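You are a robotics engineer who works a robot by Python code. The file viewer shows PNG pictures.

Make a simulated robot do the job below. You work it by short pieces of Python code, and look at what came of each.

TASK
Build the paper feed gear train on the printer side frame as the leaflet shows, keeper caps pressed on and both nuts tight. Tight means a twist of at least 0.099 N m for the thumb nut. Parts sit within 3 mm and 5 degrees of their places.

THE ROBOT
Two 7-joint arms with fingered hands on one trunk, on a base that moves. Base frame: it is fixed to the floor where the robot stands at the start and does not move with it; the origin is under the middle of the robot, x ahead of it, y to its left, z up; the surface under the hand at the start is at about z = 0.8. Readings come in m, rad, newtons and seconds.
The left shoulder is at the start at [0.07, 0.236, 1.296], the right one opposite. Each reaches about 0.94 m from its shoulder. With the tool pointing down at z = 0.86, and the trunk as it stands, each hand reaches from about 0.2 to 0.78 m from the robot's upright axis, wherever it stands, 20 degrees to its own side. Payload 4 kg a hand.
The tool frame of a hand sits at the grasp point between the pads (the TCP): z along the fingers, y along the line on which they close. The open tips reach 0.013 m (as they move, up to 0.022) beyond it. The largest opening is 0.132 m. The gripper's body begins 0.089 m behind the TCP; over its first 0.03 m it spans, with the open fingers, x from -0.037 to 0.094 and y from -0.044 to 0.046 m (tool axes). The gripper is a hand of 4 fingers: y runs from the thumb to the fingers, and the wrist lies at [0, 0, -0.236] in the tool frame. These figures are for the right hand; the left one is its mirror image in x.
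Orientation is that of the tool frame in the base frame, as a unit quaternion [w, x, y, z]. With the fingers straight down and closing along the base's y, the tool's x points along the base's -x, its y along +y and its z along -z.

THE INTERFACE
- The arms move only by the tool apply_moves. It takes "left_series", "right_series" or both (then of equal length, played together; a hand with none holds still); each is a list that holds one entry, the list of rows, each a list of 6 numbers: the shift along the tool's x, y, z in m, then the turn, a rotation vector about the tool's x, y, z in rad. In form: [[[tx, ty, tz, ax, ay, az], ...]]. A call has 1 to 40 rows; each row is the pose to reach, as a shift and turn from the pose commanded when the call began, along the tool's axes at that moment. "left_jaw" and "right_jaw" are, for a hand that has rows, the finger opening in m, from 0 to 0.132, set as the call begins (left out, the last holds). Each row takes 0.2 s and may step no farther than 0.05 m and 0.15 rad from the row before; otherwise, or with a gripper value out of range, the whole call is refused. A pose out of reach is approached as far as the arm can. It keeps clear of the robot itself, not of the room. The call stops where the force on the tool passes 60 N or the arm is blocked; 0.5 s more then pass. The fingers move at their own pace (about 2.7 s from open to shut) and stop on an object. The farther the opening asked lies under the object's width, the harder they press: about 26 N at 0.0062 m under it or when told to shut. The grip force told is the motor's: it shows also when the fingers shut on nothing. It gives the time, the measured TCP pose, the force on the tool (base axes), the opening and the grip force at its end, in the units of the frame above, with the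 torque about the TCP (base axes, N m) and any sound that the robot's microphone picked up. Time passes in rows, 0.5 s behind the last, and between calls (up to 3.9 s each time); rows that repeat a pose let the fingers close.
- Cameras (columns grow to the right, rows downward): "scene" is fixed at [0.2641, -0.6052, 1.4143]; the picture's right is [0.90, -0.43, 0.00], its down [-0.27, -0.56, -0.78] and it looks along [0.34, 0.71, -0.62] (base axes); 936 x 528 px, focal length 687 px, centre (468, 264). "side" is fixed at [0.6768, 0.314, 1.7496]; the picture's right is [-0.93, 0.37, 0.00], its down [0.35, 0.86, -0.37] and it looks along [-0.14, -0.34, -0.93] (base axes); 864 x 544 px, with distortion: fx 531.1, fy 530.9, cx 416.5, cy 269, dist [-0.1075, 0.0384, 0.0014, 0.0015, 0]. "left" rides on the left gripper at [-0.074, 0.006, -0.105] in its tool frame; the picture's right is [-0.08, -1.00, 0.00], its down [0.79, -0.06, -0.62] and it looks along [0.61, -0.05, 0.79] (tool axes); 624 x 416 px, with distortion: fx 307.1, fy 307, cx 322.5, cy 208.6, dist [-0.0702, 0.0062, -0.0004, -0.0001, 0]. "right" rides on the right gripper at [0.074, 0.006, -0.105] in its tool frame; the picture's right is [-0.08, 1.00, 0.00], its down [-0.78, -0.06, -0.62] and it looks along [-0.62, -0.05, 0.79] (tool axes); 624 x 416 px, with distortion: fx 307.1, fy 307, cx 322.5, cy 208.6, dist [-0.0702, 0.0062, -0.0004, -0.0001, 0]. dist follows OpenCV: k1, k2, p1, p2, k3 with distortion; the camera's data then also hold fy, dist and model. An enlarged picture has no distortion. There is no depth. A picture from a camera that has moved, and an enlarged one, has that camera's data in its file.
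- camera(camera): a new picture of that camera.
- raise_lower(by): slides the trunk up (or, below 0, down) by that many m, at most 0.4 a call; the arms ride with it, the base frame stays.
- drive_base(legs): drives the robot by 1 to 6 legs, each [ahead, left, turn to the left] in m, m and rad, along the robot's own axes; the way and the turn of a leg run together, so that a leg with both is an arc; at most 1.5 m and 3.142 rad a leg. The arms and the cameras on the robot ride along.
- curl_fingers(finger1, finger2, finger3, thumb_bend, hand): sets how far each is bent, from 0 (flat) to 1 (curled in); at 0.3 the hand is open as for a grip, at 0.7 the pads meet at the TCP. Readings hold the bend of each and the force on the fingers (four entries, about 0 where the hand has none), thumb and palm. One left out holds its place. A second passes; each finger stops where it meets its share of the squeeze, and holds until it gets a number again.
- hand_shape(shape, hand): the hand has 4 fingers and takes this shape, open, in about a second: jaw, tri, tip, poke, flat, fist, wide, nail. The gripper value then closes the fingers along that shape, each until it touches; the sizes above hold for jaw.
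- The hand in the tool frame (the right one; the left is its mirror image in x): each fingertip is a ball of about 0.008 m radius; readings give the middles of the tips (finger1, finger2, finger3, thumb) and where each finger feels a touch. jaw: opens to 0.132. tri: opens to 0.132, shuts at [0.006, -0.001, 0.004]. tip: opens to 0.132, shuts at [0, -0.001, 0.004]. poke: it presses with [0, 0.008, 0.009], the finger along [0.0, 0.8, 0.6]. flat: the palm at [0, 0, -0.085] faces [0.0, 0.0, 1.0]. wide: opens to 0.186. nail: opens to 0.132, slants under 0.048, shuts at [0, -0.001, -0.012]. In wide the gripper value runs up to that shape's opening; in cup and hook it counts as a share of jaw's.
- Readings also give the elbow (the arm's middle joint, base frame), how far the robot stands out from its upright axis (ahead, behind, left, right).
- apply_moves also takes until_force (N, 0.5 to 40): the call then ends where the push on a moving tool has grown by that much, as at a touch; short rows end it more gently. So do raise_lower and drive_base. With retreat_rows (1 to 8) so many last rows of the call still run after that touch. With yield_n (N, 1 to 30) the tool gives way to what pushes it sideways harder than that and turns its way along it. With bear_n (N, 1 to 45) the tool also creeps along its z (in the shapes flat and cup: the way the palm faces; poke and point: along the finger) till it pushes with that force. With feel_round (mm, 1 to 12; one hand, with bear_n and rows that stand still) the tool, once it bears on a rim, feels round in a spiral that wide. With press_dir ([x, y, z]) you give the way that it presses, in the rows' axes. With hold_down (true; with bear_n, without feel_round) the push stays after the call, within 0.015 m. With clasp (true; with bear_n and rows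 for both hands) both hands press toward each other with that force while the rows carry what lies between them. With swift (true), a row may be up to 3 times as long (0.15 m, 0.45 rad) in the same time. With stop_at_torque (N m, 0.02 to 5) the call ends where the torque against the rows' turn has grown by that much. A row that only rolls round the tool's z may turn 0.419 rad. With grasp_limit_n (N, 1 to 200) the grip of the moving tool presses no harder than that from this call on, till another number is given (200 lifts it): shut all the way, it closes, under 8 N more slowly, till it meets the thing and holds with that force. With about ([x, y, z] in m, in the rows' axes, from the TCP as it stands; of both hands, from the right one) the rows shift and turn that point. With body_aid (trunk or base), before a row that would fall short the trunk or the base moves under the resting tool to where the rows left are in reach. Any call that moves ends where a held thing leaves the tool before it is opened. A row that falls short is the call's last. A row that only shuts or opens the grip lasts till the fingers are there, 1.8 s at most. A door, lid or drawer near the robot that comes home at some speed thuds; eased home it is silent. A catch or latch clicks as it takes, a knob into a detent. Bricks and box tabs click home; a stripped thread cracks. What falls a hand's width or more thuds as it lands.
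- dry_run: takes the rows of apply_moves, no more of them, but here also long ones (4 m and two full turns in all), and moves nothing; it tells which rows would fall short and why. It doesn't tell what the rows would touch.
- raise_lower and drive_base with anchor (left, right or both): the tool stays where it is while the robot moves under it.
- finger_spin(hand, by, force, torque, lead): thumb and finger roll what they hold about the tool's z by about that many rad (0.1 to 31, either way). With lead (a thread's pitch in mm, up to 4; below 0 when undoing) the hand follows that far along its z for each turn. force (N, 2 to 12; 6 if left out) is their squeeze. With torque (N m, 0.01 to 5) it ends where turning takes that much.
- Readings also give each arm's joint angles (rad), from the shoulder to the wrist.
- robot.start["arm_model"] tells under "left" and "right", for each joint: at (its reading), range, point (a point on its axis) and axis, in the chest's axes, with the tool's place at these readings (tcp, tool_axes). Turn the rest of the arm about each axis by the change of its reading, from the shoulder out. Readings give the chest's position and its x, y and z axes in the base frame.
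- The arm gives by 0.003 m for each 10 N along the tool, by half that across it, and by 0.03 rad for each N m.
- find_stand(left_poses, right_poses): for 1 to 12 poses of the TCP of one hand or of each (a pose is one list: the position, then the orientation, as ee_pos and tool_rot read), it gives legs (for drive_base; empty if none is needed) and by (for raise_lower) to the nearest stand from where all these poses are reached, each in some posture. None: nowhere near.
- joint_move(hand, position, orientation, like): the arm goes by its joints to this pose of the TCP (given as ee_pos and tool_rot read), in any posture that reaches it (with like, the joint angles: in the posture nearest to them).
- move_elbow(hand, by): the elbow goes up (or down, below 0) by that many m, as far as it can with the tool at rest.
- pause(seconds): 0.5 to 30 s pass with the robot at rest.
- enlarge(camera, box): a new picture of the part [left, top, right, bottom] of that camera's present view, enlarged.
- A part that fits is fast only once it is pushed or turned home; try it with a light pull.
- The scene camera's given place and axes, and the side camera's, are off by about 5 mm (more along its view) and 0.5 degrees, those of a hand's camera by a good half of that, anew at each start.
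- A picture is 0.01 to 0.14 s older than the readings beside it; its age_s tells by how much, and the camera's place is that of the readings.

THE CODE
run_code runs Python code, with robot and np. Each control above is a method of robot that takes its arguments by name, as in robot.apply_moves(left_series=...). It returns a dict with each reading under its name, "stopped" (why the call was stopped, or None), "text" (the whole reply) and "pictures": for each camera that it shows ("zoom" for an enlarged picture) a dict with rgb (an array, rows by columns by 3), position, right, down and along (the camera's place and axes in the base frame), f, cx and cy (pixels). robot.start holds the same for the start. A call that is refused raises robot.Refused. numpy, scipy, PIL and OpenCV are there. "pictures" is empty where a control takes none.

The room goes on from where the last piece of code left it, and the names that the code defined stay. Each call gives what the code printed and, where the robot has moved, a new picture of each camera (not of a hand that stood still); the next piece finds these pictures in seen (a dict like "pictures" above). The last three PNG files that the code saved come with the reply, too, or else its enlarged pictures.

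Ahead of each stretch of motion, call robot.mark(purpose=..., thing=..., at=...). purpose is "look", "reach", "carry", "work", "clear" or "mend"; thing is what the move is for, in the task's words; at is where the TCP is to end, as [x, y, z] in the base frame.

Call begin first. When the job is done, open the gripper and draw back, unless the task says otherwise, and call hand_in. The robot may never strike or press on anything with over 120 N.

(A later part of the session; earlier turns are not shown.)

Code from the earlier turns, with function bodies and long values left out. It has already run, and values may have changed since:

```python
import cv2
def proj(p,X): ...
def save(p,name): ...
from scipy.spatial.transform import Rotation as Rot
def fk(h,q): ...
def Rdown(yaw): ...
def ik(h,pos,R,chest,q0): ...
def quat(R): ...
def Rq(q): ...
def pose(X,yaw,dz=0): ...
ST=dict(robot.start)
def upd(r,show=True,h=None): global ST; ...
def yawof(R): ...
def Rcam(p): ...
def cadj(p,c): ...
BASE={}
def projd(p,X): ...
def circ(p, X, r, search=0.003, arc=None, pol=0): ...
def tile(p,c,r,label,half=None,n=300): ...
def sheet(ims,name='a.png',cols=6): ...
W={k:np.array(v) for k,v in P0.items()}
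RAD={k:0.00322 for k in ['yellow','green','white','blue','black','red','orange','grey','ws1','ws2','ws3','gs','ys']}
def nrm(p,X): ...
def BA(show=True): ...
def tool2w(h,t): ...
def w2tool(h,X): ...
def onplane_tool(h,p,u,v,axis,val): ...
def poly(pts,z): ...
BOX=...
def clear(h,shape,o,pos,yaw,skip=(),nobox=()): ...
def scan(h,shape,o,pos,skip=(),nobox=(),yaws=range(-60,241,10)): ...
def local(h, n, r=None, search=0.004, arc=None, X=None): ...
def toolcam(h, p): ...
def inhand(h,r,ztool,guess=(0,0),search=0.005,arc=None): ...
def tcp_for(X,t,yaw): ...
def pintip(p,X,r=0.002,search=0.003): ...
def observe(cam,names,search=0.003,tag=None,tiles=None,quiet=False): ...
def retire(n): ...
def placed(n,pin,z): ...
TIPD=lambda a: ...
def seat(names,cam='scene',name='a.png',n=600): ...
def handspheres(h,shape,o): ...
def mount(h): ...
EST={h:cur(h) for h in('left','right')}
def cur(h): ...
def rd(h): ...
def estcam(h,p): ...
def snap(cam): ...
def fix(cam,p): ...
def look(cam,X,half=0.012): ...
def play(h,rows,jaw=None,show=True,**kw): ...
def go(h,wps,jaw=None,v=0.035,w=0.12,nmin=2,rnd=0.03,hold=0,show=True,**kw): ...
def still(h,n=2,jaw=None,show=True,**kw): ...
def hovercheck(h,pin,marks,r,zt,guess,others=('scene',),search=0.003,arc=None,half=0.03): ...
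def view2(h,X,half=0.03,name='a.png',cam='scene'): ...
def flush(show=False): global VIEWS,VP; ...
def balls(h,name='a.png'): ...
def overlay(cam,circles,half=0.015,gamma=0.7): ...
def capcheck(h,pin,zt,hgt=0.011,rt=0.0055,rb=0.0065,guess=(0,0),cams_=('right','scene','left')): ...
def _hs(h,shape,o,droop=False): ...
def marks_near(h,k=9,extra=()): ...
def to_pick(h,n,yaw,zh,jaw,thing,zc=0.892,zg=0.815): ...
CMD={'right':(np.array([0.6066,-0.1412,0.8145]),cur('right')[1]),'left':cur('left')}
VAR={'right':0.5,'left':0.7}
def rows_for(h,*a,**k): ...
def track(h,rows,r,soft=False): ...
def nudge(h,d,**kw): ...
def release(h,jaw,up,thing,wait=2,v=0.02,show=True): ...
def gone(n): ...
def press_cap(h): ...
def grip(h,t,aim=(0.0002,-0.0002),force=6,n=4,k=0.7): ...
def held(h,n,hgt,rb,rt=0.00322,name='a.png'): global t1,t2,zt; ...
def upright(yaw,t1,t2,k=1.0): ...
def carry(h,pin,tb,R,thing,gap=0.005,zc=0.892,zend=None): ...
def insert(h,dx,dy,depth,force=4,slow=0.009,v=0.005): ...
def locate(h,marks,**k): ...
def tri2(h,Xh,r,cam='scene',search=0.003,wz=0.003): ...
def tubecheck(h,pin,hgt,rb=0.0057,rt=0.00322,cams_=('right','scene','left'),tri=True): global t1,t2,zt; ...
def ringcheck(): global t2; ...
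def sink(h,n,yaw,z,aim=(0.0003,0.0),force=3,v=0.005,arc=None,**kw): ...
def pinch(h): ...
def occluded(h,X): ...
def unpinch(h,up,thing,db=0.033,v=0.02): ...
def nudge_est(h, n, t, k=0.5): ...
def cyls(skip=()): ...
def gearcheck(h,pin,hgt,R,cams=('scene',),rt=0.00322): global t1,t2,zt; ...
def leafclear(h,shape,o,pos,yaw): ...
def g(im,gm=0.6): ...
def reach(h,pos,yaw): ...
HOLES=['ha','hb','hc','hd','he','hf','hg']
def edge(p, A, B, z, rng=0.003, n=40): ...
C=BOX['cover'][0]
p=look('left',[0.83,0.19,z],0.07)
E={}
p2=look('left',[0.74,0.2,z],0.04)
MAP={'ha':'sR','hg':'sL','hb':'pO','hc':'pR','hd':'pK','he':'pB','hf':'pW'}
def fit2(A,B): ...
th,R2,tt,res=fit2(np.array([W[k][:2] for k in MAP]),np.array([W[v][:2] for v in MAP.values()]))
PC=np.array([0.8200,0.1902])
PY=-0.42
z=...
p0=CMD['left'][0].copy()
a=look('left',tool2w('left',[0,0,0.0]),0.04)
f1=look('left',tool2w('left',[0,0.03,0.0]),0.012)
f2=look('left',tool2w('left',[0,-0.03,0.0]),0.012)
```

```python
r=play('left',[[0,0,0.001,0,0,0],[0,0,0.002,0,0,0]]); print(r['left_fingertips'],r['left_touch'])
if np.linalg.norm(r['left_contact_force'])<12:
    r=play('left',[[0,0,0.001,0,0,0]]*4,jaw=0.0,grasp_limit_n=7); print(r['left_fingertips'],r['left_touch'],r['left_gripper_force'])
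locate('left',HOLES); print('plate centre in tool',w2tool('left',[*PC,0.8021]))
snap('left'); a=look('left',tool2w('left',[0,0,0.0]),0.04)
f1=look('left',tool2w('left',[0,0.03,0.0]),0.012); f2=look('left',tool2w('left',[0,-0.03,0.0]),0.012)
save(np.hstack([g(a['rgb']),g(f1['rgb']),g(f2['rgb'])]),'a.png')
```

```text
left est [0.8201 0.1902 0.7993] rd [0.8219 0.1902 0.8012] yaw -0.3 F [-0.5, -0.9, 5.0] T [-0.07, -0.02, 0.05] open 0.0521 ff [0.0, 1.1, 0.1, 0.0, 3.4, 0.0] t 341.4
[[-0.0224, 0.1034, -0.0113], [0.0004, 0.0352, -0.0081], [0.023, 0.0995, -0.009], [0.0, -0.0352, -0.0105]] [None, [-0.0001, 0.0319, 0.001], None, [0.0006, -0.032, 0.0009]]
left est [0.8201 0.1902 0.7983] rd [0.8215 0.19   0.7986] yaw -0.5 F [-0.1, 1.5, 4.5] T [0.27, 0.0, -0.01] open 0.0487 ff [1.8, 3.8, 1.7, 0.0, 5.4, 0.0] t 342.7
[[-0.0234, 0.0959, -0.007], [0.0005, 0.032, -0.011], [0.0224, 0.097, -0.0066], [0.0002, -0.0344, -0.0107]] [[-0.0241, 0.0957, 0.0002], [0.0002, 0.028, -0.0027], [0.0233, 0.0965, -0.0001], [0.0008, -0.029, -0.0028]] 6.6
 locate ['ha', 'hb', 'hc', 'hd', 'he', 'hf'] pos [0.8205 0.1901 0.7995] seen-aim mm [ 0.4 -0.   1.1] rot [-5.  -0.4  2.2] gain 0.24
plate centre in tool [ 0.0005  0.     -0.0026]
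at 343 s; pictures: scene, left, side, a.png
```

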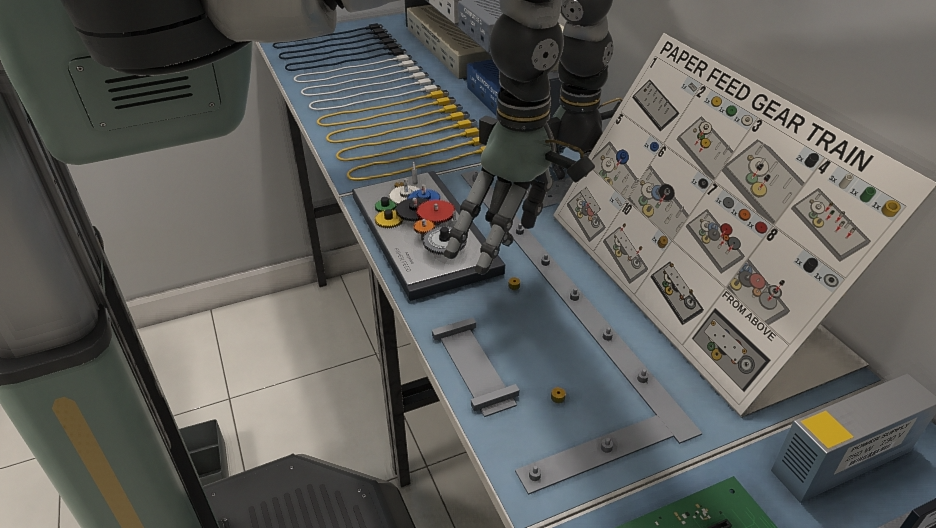

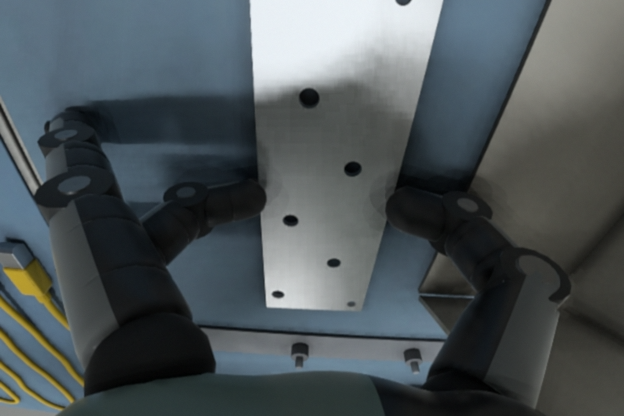

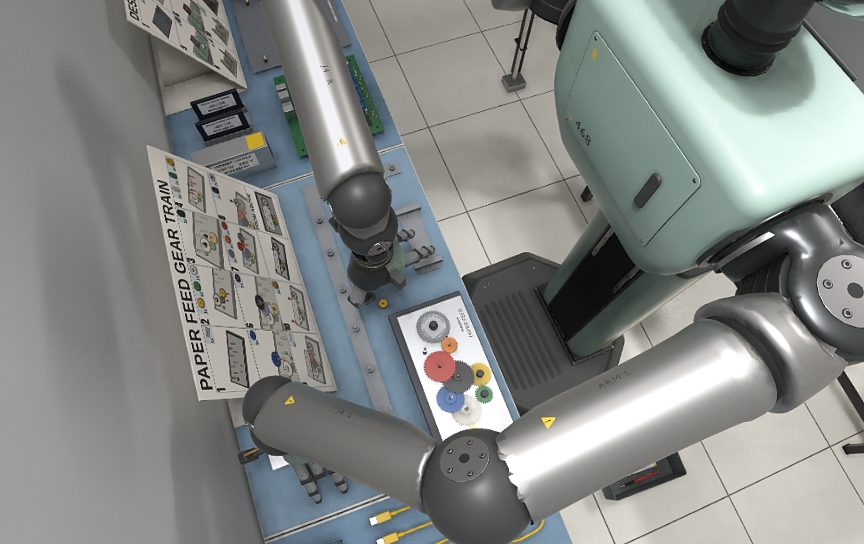

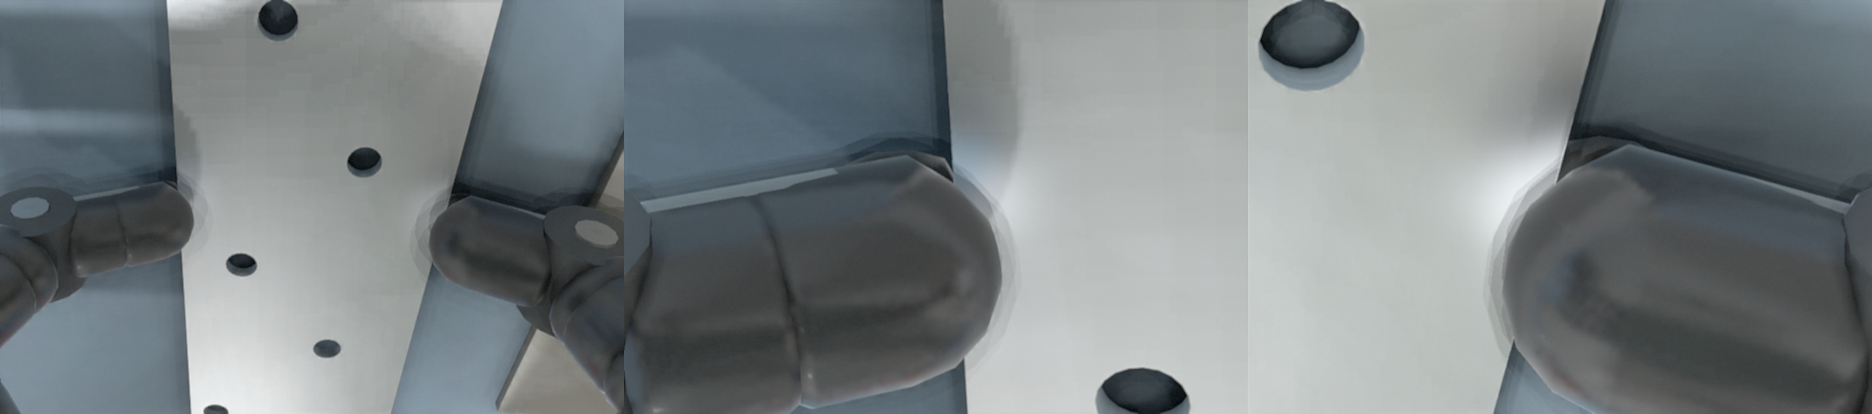

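```python
r=play('left',[[0,0,0.0012,0,0,0],[0,0,0.0025,0,0,0],[0,0,0.0025,0,0,0]]); print(r['left_fingertips'],r['left_touch'],r['left_gripper_force'])
locate('left',HOLES); print('plate centre in tool',w2tool('left',[*PC,0.8021]))
snap('left'); a=look('left',tool2w('left',[0,0,0.0]),0.04)
f1=look('left',tool2w('left',[0,0.03,0.0]),0.012); f2=look('left',tool2w('left',[0,-0.03,0.0]),0.012)
snap('right'); s=look('right',[*PC,0.805],0.05)
save(np.hstack([g(a['rgb']),g(f1['rgb']),g(f2['rgb'])]),'a.png'); save(g(s['rgb']),'b.png')
```

```text
!! estimate differs from reading 0.004670486547260681 0.015744507931403643
left est [0.8219 0.1916 0.8002] rd [0.8219 0.1916 0.8002] yaw -0.5 F [-1.5, 1.1, 8.6] T [0.42, 0.02, -0.02] open 0.0495 ff [2.9, 5.4, 2.7, 0.1, 8.5, 0.1] t 343.4
[[-0.023, 0.0936, -0.0047], [-0.0001, 0.0321, -0.01], [0.0229, 0.0952, -0.005], [0.0, -0.035, -0.0112]] [[-0.0224, 0.0932, 0.0014], [-0.0002, 0.0279, -0.0034], [0.0227, 0.0953, 0.0005], [-0.0001, -0.0295, -0.0017]] 7.4
 locate ['ha', 'hc', 'hd', 'he', 'hf'] pos [0.8205 0.1903 0.7995] seen-aim mm [-1.4 -1.3 -0.7] rot [-10.    1.5   3.6] gain 0.22
plate centre in tool [ 0.0005 -0.0001 -0.0026]
at 343 s; pictures: scene, side, a.png, b.png
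```

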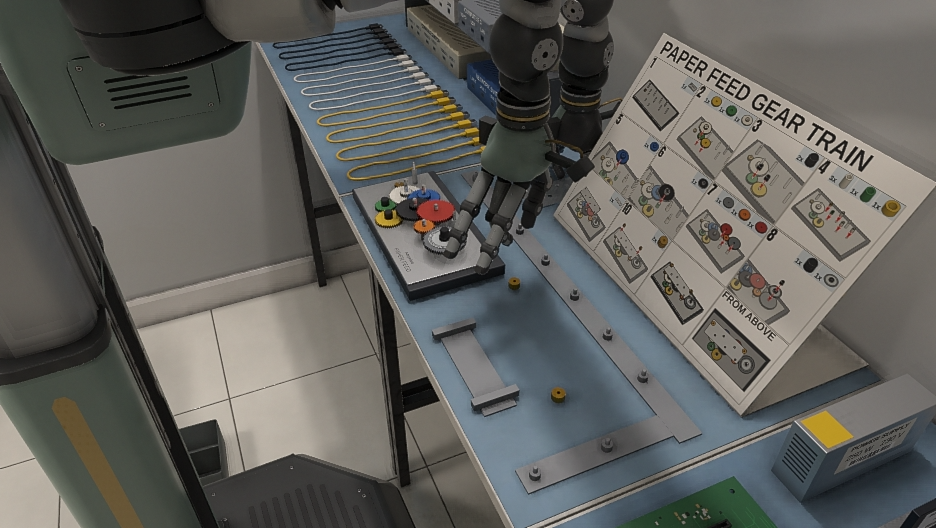

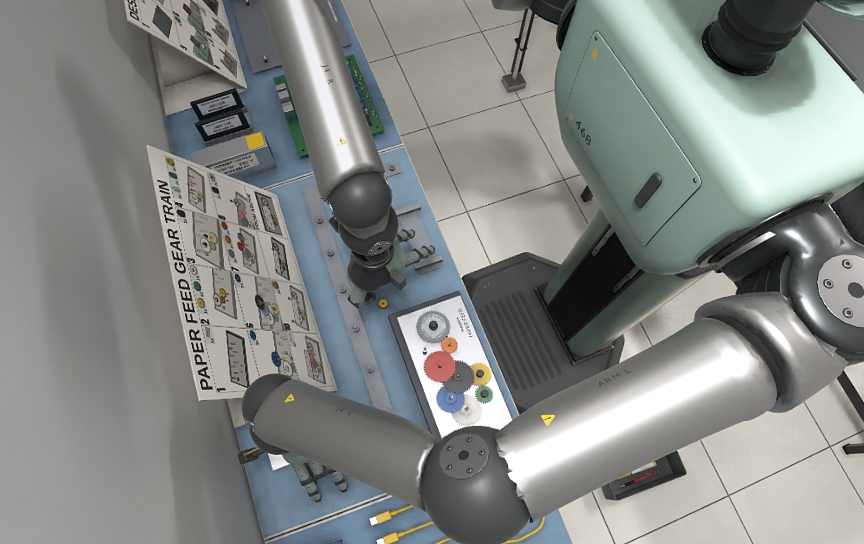

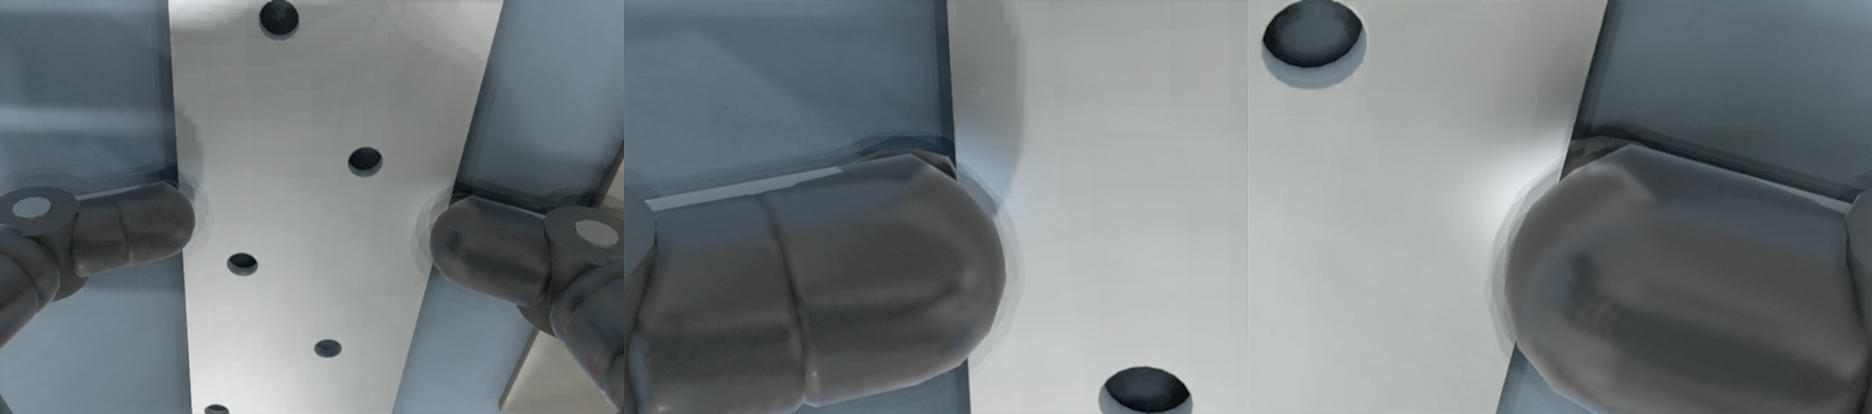

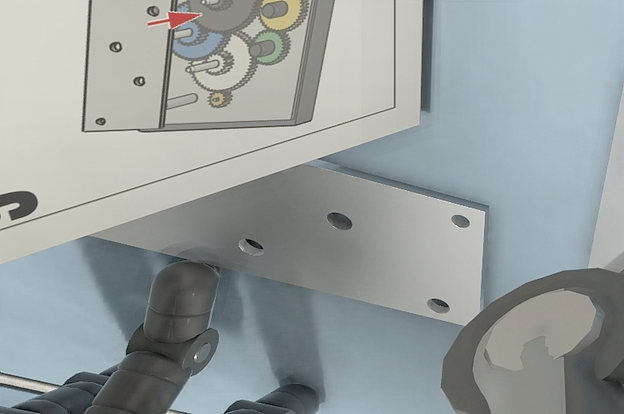

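```python
CMD['left']=(np.array([0.8203,0.1902,0.7961]),Rdown(np.radians(-0.42)))
PL0={k:W[k].copy() for k in HOLES}
robot.mark(purpose='carry',thing='cover plate',at=[0.568,0.208,0.85])
r=nudge('left',[(0,0.001,0.012)],v=0.0025,hold=2); print(r['left_fingertips'],r['left_touch'],r['left_gripper_force'],r.get('left_mean force'))
snap('left'); a=look('left',tool2w('left',[0,0,0.0]),0.04)
f1=look('left',tool2w('left',[0,0.03,0.0]),0.012); f2=look('left',tool2w('left',[0,-0.03,0.0]),0.012)
snap('right'); s=look('right',[*PC,0.805],0.05)
save(np.hstack([g(a['rgb']),g(f1['rgb']),g(f2['rgb'])]),'a.png'); save(g(s['rgb']),'b.png')
```

```text
left est [0.8203 0.1912 0.8081] rd [0.8231 0.1923 0.8082] yaw -0.5 F [-0.4, 1.6, 2.1] T [0.2, -0.01, 0.01] open 0.0493 ff [1.0, 5.0, 1.2, 0.0, 5.2, 0.0] t 345.1
[[-0.0234, 0.0812, 0.0024], [-0.0001, 0.0321, -0.01], [0.0234, 0.0818, 0.0014], [-0.0003, -0.0342, -0.0114]] [[-0.023, 0.0815, 0.0097], [-0.0004, 0.0282, -0.0029], [0.0233, 0.0821, 0.0088], [-0.0004, -0.0293, -0.0015]] 6.6 [-0.06, 1.41, 0.87]
at 345 s; pictures: scene, left, side, a.png, b.png
```

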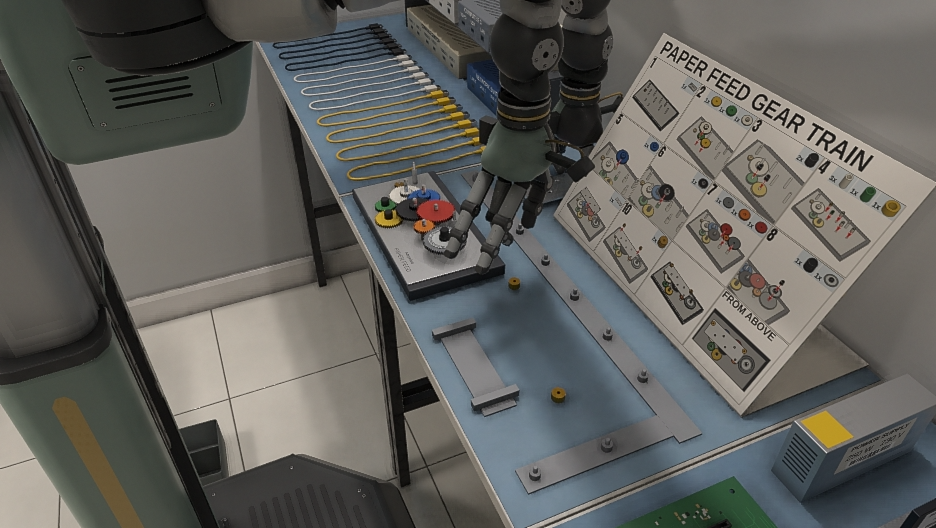

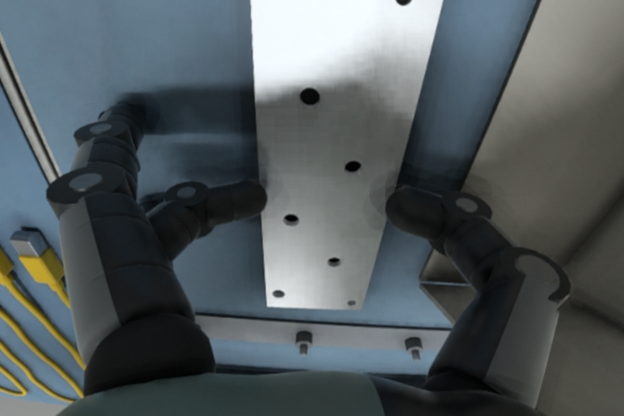

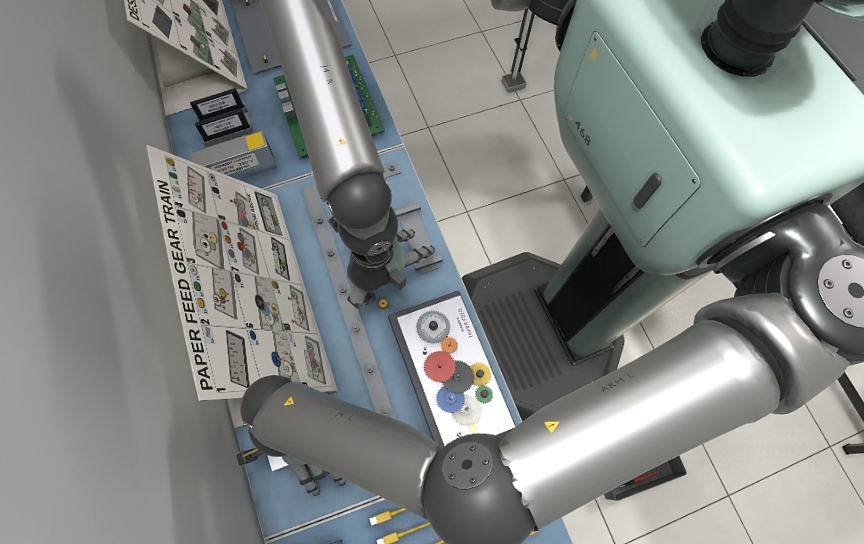

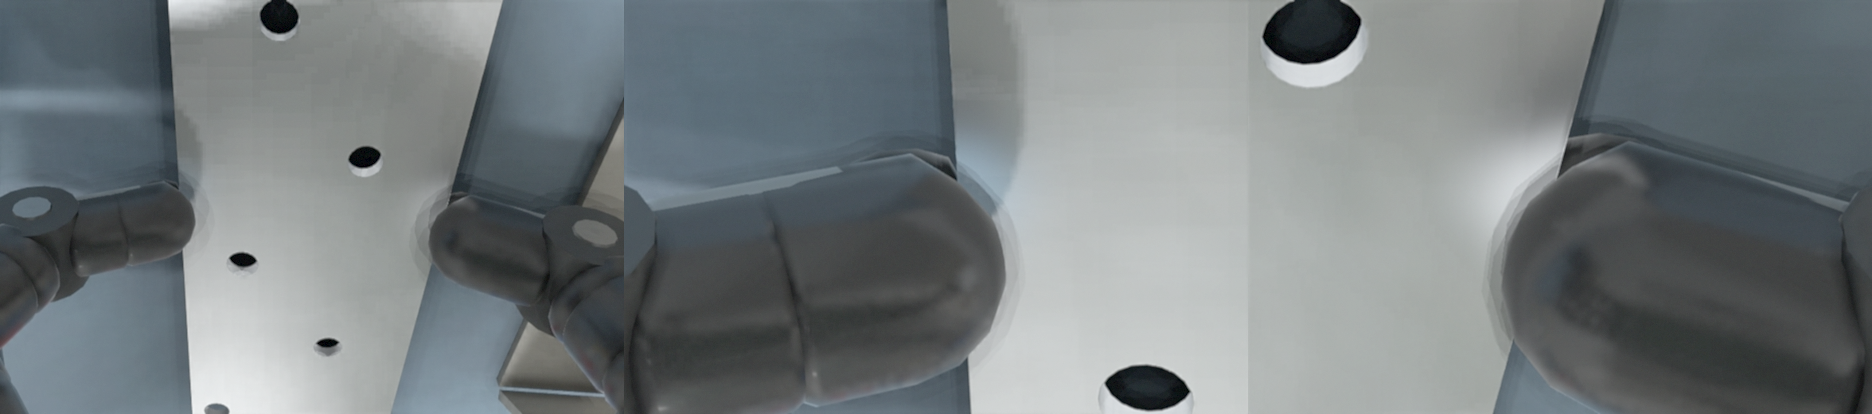

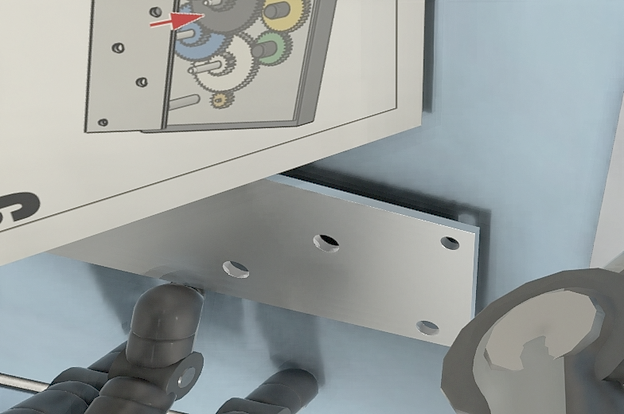

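```python
from scipy.optimize import least_squares
PAT={k:np.r_[PL0[k][:2]-PC,0.0] for k in HOLES}   # plate frame: origin at top centre, z up
FL=np.array([-1,1,-1.])
def plate_in_hand(h,guess,names=HOLES,search=0.002):
    # pose (Rp,tp) of the plate in the flipped tool frame (z up)
    snap(h); Rp,tp=guess; obs=[]; T=[]
    for k in names:
        c0=Rp@PAT[k]+tp; X=tool2w(h,c0*FL); (u,w),z=projd(fix(h,BASE[h]),X)
        if not(10<u<614 and 10<w<400): continue
        p=look(h,X,0.012)
        if p is None: continue
        q=toolcam(h,p); c,s=circ(q,c0,RAD[k],search); T.append(tile(q,c,RAD[k],'%s %.1f'%(k,s),n=250))
        o=np.array(q['position']); d=(c-o)/np.linalg.norm(c-o); obs.append((k,o,d,s))
    def res(x):
        R=Rot.from_rotvec(x[:3]).as_matrix(); out=[]
        for k,o,d,s in obs:
            v=R@PAT[k]+x[3:]-o; out+=list((v-d*(v@d))*1000)
        return np.array(out+[x[0]*4,x[1]*4])
    s=least_squares(res,np.r_[Rot.from_matrix(Rp).as_rotvec(),tp],loss='soft_l1',f_scale=0.15); x=s.x
    print('plate in hand rot deg',np.round(np.degrees(x[:3]),2),'t mm',np.round(x[3:]*1000,2),'res',{o[0]:round(float(np.linalg.norm(s.fun[3*i:3*i+3])),2) for i,o in enumerate(obs)})
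    return (Rot.from_rotvec(x[:3]).as_matrix(),x[3:]),T
G0=(Rot.from_euler('z',0.42,degrees=True).as_matrix(),np.array([-0.0005,-0.0001,0.0022]))
GP,T=plate_in_hand('left',G0); save(np.hstack(T),'a.png')
DROOP=True
PT=R2@PC+tt; print(PT)
for z in (0.849,0.87,0.884): scan('left','nail',0.05,[*PT,z],yaws=[88])
for dy,z in ((0.001,0.808),(0.015,0.816),(0.03,0.826),(0.035,0.85)): print(dy,z,leafclear('left','nail',0.05,[PC[0],PC[1]+dy,z],0))
```

```text
plate in hand rot deg [ 0.73 -0.08  0.25] t mm [-0.57 -0.12  2.17] res {'ha': 0.01, 'hb': 0.05, 'hc': 0.18, 'hd': 0.02, 'he': 0.22, 'hf': 0.08}
[0.5682 0.2076]
left nail 88:9
left nail 88:24
left nail 88:36
0.001 0.808 (np.float64(5.9), np.float64(15.6))
0.015 0.816 (np.float64(10.5), np.float64(29.1))
0.03 0.826 (np.float64(18.0), np.float64(46.0))
0.035 0.85 (np.float64(19.6), np.float64(68.5))
at 345 s; pictures: a.png
```

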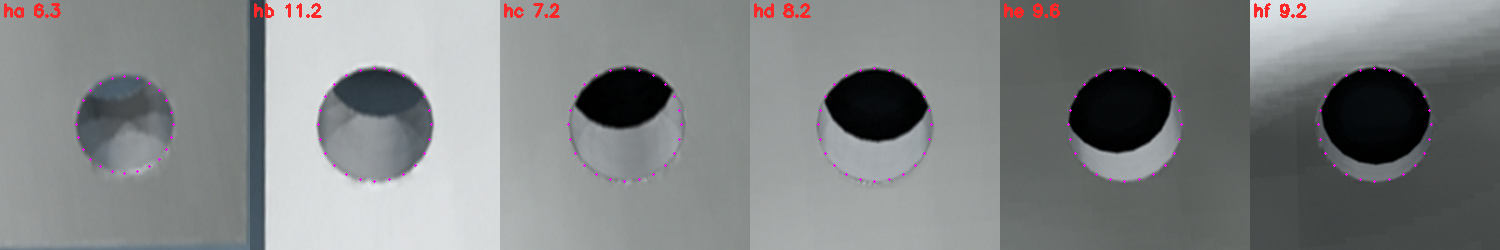

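```python
def plate_target(GP,ztop,dxy=(0,0),dth=0.0):
    Rw=Rot.from_euler('z',th+dth).as_matrix(); Rf=Rw@GP[0].T
    return np.r_[PT+np.array(dxy),ztop]-Rf@GP[1], Rf@np.diag(FL)
for k in HOLES: gone(k)
pT,RT=plate_target(GP,0.8705)
wps=[([PC[0]-0.003,PC[1]+0.028,0.826],0),([0.775,0.228,0.875],8),([0.70,0.222,0.890],45),([pT[0],pT[1],0.890],RT),(pT,RT)]
rows=rows_for('left',wps,v=0.022,w=0.09,rnd=0.03); print(len(rows),pT)
tx=robot.dry_run(left_series=[rows])['text']; print(tx)
# clearance of the thumb and the plate's corners from the leaflet on the way
p0,R0=CMD['left']; worst=99
for rr in rows:
    p=p0+R0@np.array(rr[:3]); R=R0@Rot.from_rotvec(rr[3:]).as_matrix(); worst=min(worst,leafclear('left','nail',0.05,p,yawof(R))[0])
print('leaflet',worst)
if 'every row is in reach' in tx and worst>4 and len(rows)<=40:
    robot.mark(purpose='carry',thing='cover plate',at=[float(pT[0]),float(pT[1]),0.85])
    r=play('left',rows); print(r['left_fingertips'],r['left_touch'])
    GP,T=plate_in_hand('left',GP); save(np.hstack(T),'a.png')
```

```text
26 [0.5681 0.2082 0.8683]
every row is in reach
left fingertips at the last pose, as now bent (base frame): [[0.488, 0.235, 0.864], [0.536, 0.21, 0.876], [0.486, 0.189, 0.864], [0.602, 0.208, 0.878]]
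leaflet 6.4
left est [0.5681 0.2082 0.8683] rd [0.5697 0.2092 0.8658] yaw 88.2 F [-0.7, -0.3, -0.8] T [0.05, -0.02, -0.01] open 0.0501 ff [0.0, 5.1, 0.0, 0.0, 5.0, 0.0] t 350.7
[[-0.0232, 0.0781, 0.0034], [0.0005, 0.0317, -0.0082], [0.0231, 0.08, 0.0033], [-0.0003, -0.0342, -0.0114]] [None, [0.0, 0.0288, -0.0013], None, [0.0001, -0.0278, -0.0017]]
plate in hand rot deg [-0.42 -0.4   0.26] t mm [-0.44  0.78  1.83] res {'ha': 0.02, 'hb': 0.06, 'hc': 0.14, 'hd': 0.09, 'he': 0.19, 'hf': 0.09}
at 351 s; pictures: scene, left, side, a.png
```

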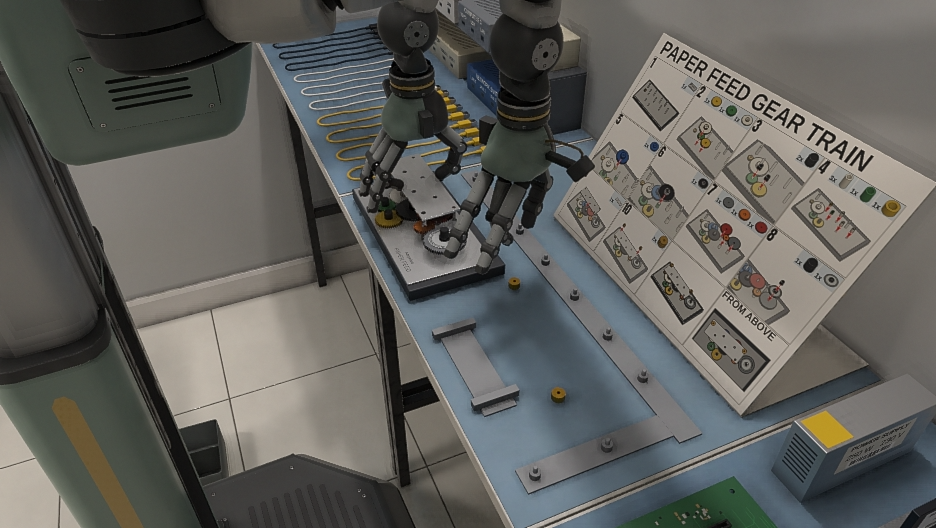

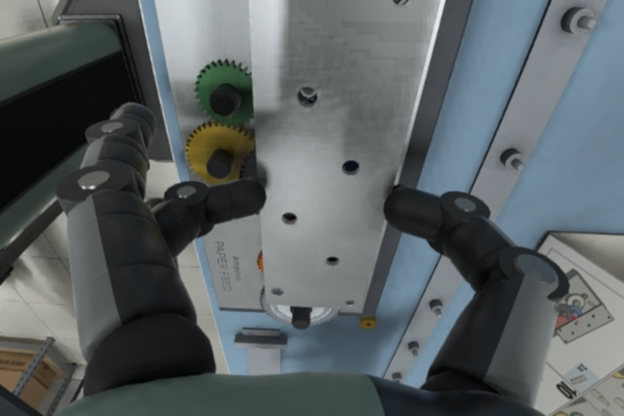

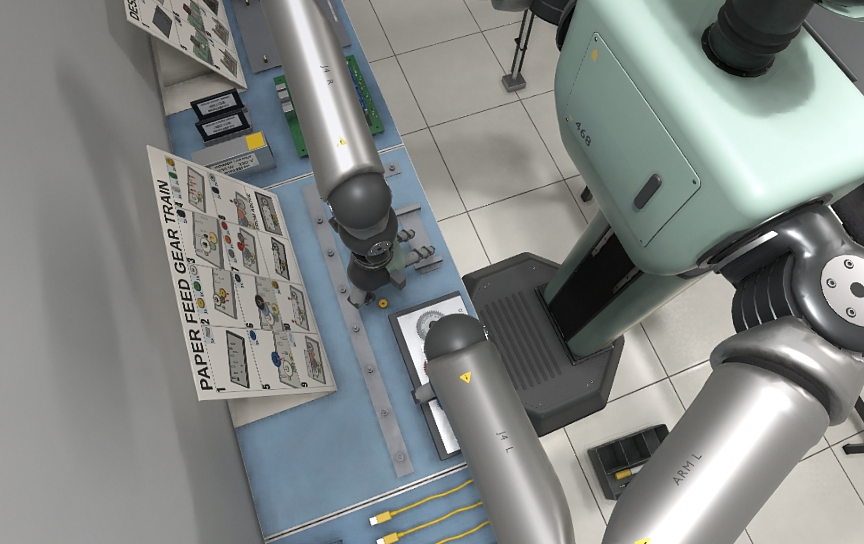

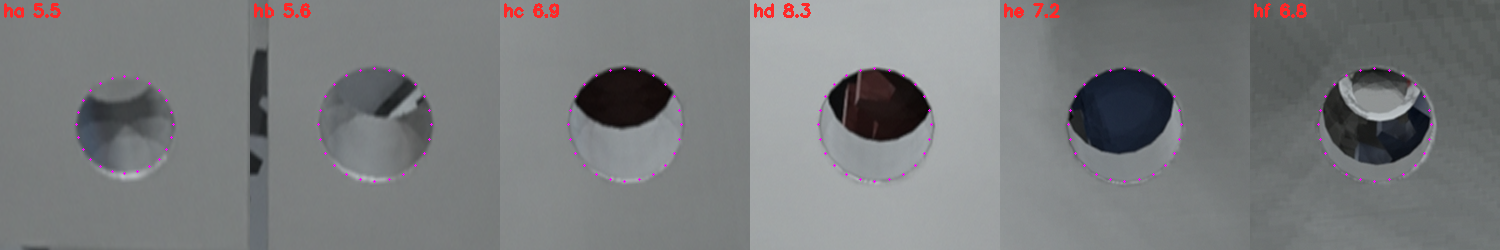

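```python
for k,src in (('qW','white_0'),('qR','red_0'),('qB','blue_0'),('qG','grey_0'),('qK','black_0')):
    W[k]=np.r_[W[src][:2],0.8175]; RAD[k]=0.0019
def rays(cam,items,search=0.003):
    # items: name, predicted centre (world), radius
    snap(cam); out=[]; T=[]
    b=fix(cam,BASE[cam]); H,Wd=BASE[cam]['rgb'].shape[:2]
    for k,X,r in items:
        (u,w),z=projd(b,X)
        if not(6<u<Wd-6 and 6<w<H-6): continue
        p=look(cam,X,0.012)
        if p is None: continue
        c,s=circ(p,X,r,search); T.append(tile(p,c,r,'%s %s %.1f'%(cam[0],k,s),n=220)); o=np.array(p['position']); out.append((k,o,(c-o)/np.linalg.norm(c-o),s,c))
    return out,T
L,T=rays('left',[(k,W[k],RAD[k]) for k in ('cap1','cap3','cap2','nutA','qW','qR','qB','qG')])
for k,o,d,s,c in L: print(k,np.round((c-W[k])*1000,2),round(s,1))
def holes_world(h,GP): return {k:tool2w(h,(GP[0]@PAT[k]+GP[1])*FL) for k in HOLES}
HW=holes_world('left',GP)
S,T2=rays('scene',[(k,HW[k],RAD[k]) for k in HOLES],0.004)
for k,o,d,s,c in S: print(k,'scene-pred',np.round((c-HW[k])*1000,2),'pred-pin',np.round((HW[k]-W[MAP[k]])*1000,2),round(s,1))
save(np.vstack([np.hstack(T+[T[0]*0]*(8-len(T))),np.hstack(T2+[T[0]*0]*(8-len(T2)))]),'a.png')
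```

```text
cap1 [-1.73 -2.5   0.  ] 4.4
cap3 [-1.5  -1.93  0.  ] 5.9
cap2 [-2.7   1.97  0.  ] 3.3
nutA [-0.57 -3.3   0.  ] 2.6
qW [ 0.13 -1.33  0.  ] 7.0
qR [-0.4 -2.1  0. ] 6.1
qB [1.1  0.47 0.  ] 2.0
qG [-2.2  -1.17  0.  ] 4.1
ha scene-pred [ 0.   -1.17  0.  ] pred-pin [-0.87  0.18  7.97] 10.0
hb scene-pred [-0.03 -1.67  0.  ] pred-pin [-0.87  0.2  13.12] 10.5
hc scene-pred [-0.1  -1.47  0.  ] pred-pin [-0.81  0.18 13.83] 8.8
hd scene-pred [-0.13 -1.76  0.  ] pred-pin [-0.84  0.21 13.56] 8.6
he scene-pred [ 0.   -1.36  0.  ] pred-pin [-1.06  0.01 14.21] 7.5
hf scene-pred [-0.24 -1.9   0.  ] pred-pin [-0.98  0.17 13.96] 8.9
hg scene-pred [-0.37 -1.66  0.  ] pred-pin [-0.79  0.17  8.67] 8.8
at 351 s; pictures: a.png
```

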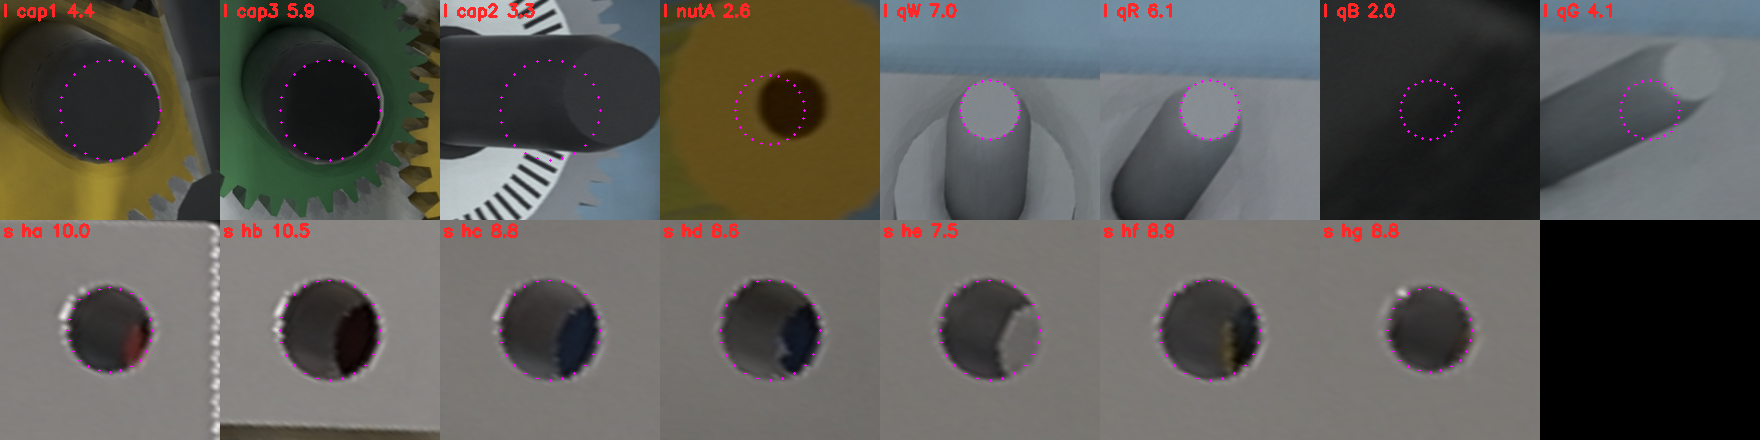

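```python
def joint(h,GP,marks,holes=HOLES,search=0.003,cams=('scene',),name='a.png',free=('cap2',)):
    p0,R0=EST[h]
    L,T=rays(h,[(k,W[k],RAD[k]) for k in marks],search)
    Lt=[(k,R0.T@(o-p0),R0.T@d,s) for k,o,d,s,c in L if s>3.5]
    HW=holes_world(h,GP); S=[]; T2=[]
    for c_ in cams:
        a,b=rays(c_,[(k,HW[k],RAD[k]) for k in holes],search); S+=[x for x in a if x[3]>4.5]; T2+=b
    Rr=rd(h)[1]
    def res(x):
        R=Rot.from_rotvec(x[3:6]).as_matrix()@R0; p=p0+x[:3]; out=[]
        for k,o,d,s in Lt:
            X=W[k]+[0,0,x[6] if k in('cap1','cap3') else (x[7] if k in free else 0)]
            v=X-(p+R@o); dd=R@d; out+=list((v-dd*(v@dd))*1000/(1+3*np.linalg.norm(v)))
        for k,o,d,s,c in S:
            v=p+R@((GP[0]@PAT[k]+GP[1])*FL)-o; out+=list((v-d*(v@d))*1000*0.6)
        return np.array(out+list(Rot.from_matrix(R@Rr.T).as_rotvec()*25)+[x[6]*300,x[7]*100])
    s=least_squares(res,np.zeros(8),loss='soft_l1',f_scale=0.2,x_scale=0.001); x=s.x
    EST[h]=(p0+x[:3],Rot.from_rotvec(x[3:6]).as_matrix()@R0)
    names=[a[0] for a in Lt]+[a[0] for a in S]
    print('corr',np.round(x*1000,2),'res',{n:round(float(np.linalg.norm(s.fun[3*i:3*i+3])),2) for i,n in enumerate(names)})
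    n=max(len(T),len(T2)); save(np.vstack([np.hstack(T+[T[0]*0]*(n-len(T))),np.hstack(T2+[T[0]*0]*(n-len(T2)))]),name)
    return x
def plate_err(h,GP,pose=None):
    p,R=pose or EST[h]; HW={k:p+R@((GP[0]@PAT[k]+GP[1])*FL) for k in HOLES}
    A=np.array([HW[k] for k in MAP]); B=np.array([W[v] for v in MAP.values()])
    t_,R_,tt_,_=fit2(A[:,:2],B[:,:2]); Rw=R@np.diag(FL)@GP[0]; c=p+R@(GP[1]*FL)
    print('plate centre err mm',np.round((c[:2]-PT)*1000,2),'yaw err deg %.2f'%-np.degrees(t_),'tilt deg',np.round(np.degrees(Rw[:2,2]),2),'ztop %.4f'%c[2],'ha',np.round((HW['ha']-W['sR'])*1000,1),'hg',np.round((HW['hg']-W['sL'])*1000,1))
joint('left',GP,['cap1','cap3','qW','qR'])
joint('left',GP,['cap1','cap3','cap2','nutA','qW','qR','qG'],search=0.0025)
print(EST['left'][0],CMD['left'][0],rd('left')[0],'rot est-cmd',Rot.from_matrix(EST['left'][1]@CMD['left'][1].T).as_rotvec()*1000,'rd-cmd',Rot.from_matrix(rd('left')[1]@CMD['left'][1].T).as_rotvec()*1000)
plate_err('left',GP); plate_err('left',GP,CMD['left'])
```

```text
corr [ 0.89  1.19 -1.86  0.03 -5.1   1.7   0.    0.  ] res {'cap1': 0.07, 'cap3': 0.09, 'qW': 0.11, 'qR': 0.14, 'ha': 0.03, 'hb': 0.04, 'hc': 0.01, 'hd': 0.04, 'he': 0.1, 'hf': 0.03, 'hg': 0.04}
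corr [-0.   -0.02  0.02  1.29  1.32 -1.35 -0.07  0.34] res {'cap1': 0.02, 'cap3': 0.05, 'cap2': 0.05, 'nutA': 0.11, 'qW': 0.06, 'qR': 0.22, 'qG': 0.09, 'ha': 0.1, 'hb': 0.08, 'hc': 0.02, 'hd': 0.05, 'he': 0.1, 'hf': 0.08, 'hg': 0.1}
[0.569  0.2093 0.8665] [0.5681 0.2082 0.8683] [0.5697 0.2092 0.8658] rot est-cmd [ 1.3116 -3.7809  0.3548] rd-cmd [ 0.0503 -2.7601 -0.4648]
plate centre err mm [-0.01  1.33] yaw err deg 0.03 tilt deg [-1.38 -0.37] ztop 0.8683 ha [0.  1.4 6.1] hg [0.1 1.3 7. ]
plate centre err mm [-0.89  0.16] yaw err deg 0.01 tilt deg [-1.16 -0.29] ztop 0.8701 ha [-0.9  0.2  8. ] hg [-0.8  0.2  8.7]
at 351 s; pictures: a.png
```

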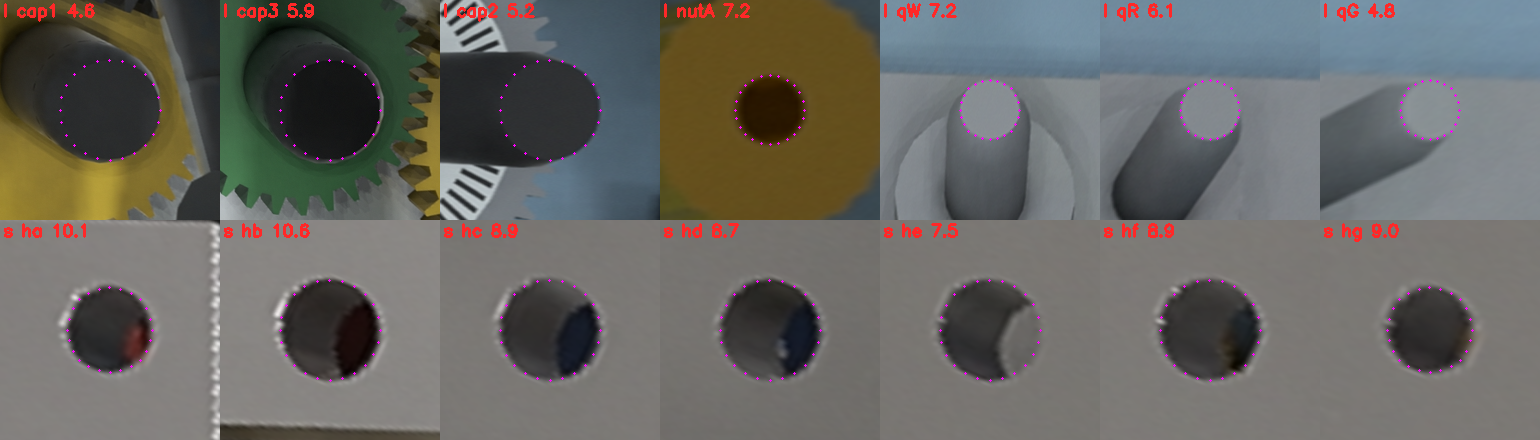

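```python
W['cap2'][2]+=0.0003
e=EST['left'][0]-CMD['left'][0]; rv=Rot.from_matrix(EST['left'][1]@CMD['left'][1].T).as_rotvec()
CMD['left']=(CMD['left'][0]+0.72*e,Rot.from_rotvec(0.5*rv).as_matrix()@CMD['left'][1]); VAR['left']=0.4
pA,RA=plate_target(GP,0.8680); p0,R0=CMD['left']; print(pA-p0)
rvr=Rot.from_matrix(R0.T@RA).as_rotvec()
rows=[[float(a) for a in np.r_[R0.T@(pA-p0)*k,rvr*k]] for k in (0.6,1.0)]
for z in np.arange(0.8665,0.8518,-0.0016): rows.append([float(a) for a in np.r_[R0.T@(pA+[0,0,z-0.868]-p0),rvr]])
print(len(rows))
r=play('left',rows,until_force=3); print(r['left_fingertips'],r['left_touch'])
snap('left'); snap('scene'); a=look('left',tool2w('left',[0,0,0.0]),0.06); b=look('scene',[*PT,0.855],0.06)
save(g(a['rgb'],0.8),'b.png'); save(g(b['rgb'],0.8),'c.png')
```

```text
[ 0.0002 -0.001  -0.0008]
12
left est [0.569  0.208  0.8503] rd [0.5686 0.2076 0.8504] yaw 88.2 F [-0.3, 0.2, 0.6] T [-0.01, 0.02, 0.0] open 0.0501 ff [0.0, 5.8, 0.0, 0.1, 5.7, 0.0] t 353.6
[[-0.0232, 0.0781, 0.0034], [0.0005, 0.0317, -0.0082], [0.0231, 0.08, 0.0033], [-0.0003, -0.0342, -0.0114]] [None, [0.0007, 0.0288, -0.0011], None, [0.0, -0.0282, -0.0013]]
at 354 s; pictures: scene, left, side, b.png, c.png
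```

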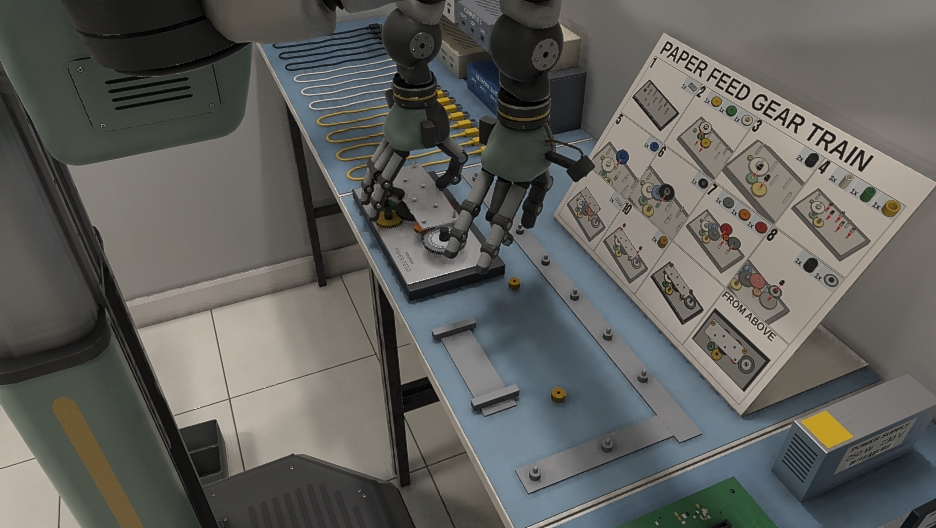

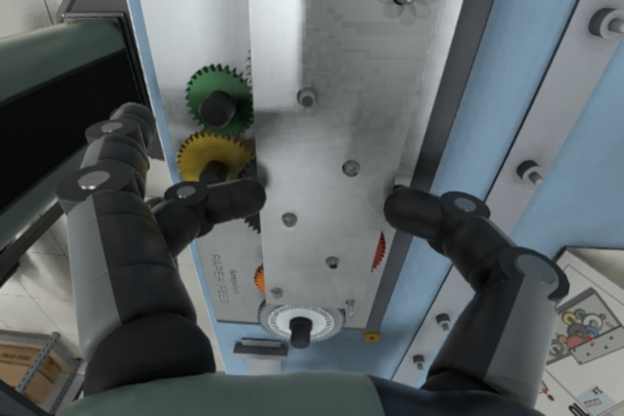

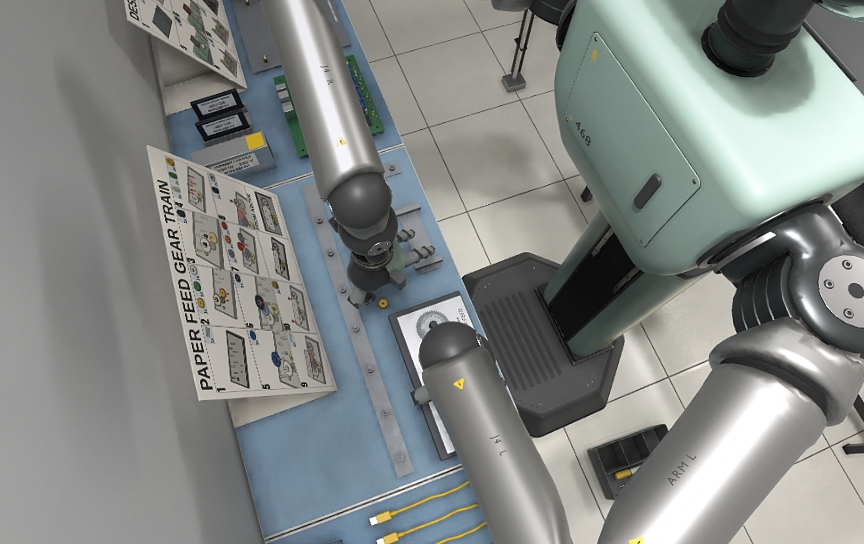

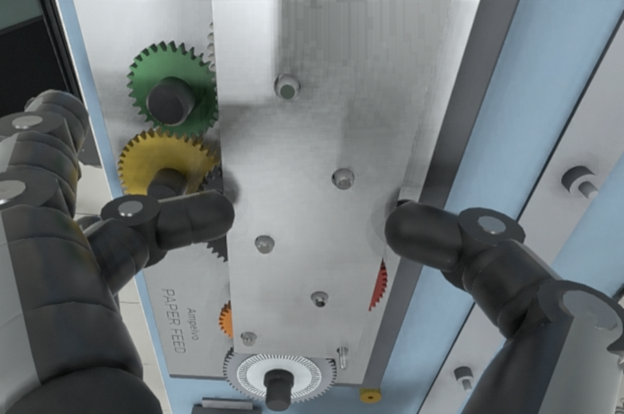

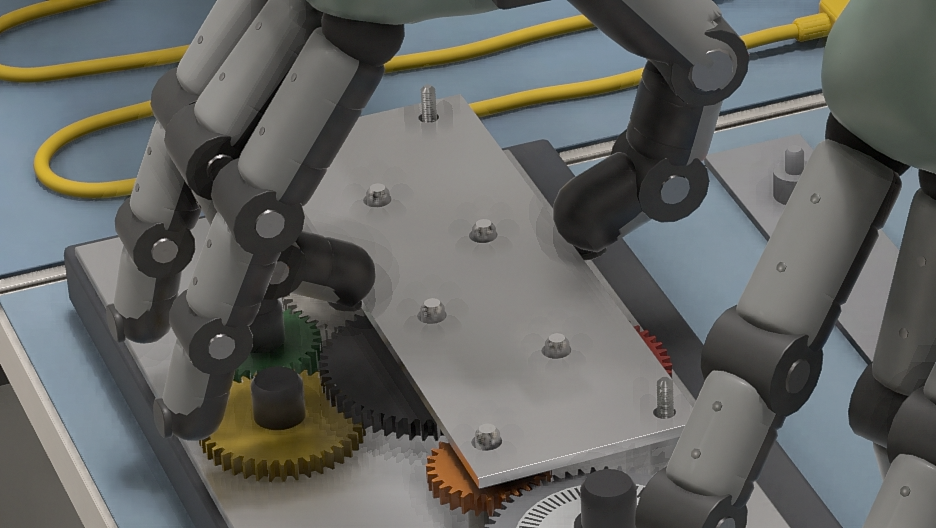

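```python
p0=CMD['left'][0].copy(); park=[0.69,0.44,0.96]
robot.mark(purpose='clear',thing='cover plate',at=park)
wps=[(p0+[0,0,0.055],None),(park,58)]
rows=[[0.0]*6]*2+rows_for('left',[(p0+[0,0,0.012],None)],v=0.006)
e=CMD['left']; r2=rows_for('left',wps,v=0.04,rnd=0.04); r2=[x for x in r2 if np.linalg.norm(x[:3])>0.016]
rows+=r2; print(len(rows),[round(np.linalg.norm(np.array(b[:3])-a[:3]),3) for a,b in zip(rows,rows[1:])])
tx=robot.dry_run(left_series=[rows])['text']; print(tx)
if 'every row is in reach' in tx:
    r=play('left',rows,jaw=0.0555)
    snap('scene'); b=look('scene',[*PT,0.845],0.07); save(g(b['rgb'],0.8),'c.png')
    snap('right'); b=look('right',[*PT,0.845],0.06); save(g(b['rgb'],0.8),'b.png')
```

```text
18 [np.float64(0.0), np.float64(0.002), np.float64(0.004), np.float64(0.004), np.float64(0.002), np.float64(0.015), np.float64(0.029), np.float64(0.038), np.float64(0.038), np.float64(0.038), np.float64(0.038), np.float64(0.038), np.float64(0.029), np.float64(0.019), np.float64(0.011), np.float64(0.006), np.float64(0.002)]
every row is in reach
left fingertips at the last pose, as now bent (base frame): [[0.636, 0.501, 0.956], [0.663, 0.457, 0.969], [0.61, 0.463, 0.957], [0.719, 0.422, 0.971]]
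left est [0.69 0.44 0.96] rd [0.6908 0.4401 0.9586] yaw 58.2 F [-0.3, 0.5, 0.3] T [0.0, 0.0, -0.01] open 0.0554 ff [0.0, 0.1, 0.0, 0.1, 0.0, 0.0] t 358.3
at 358 s; pictures: scene, left, side, c.png, b.png
```

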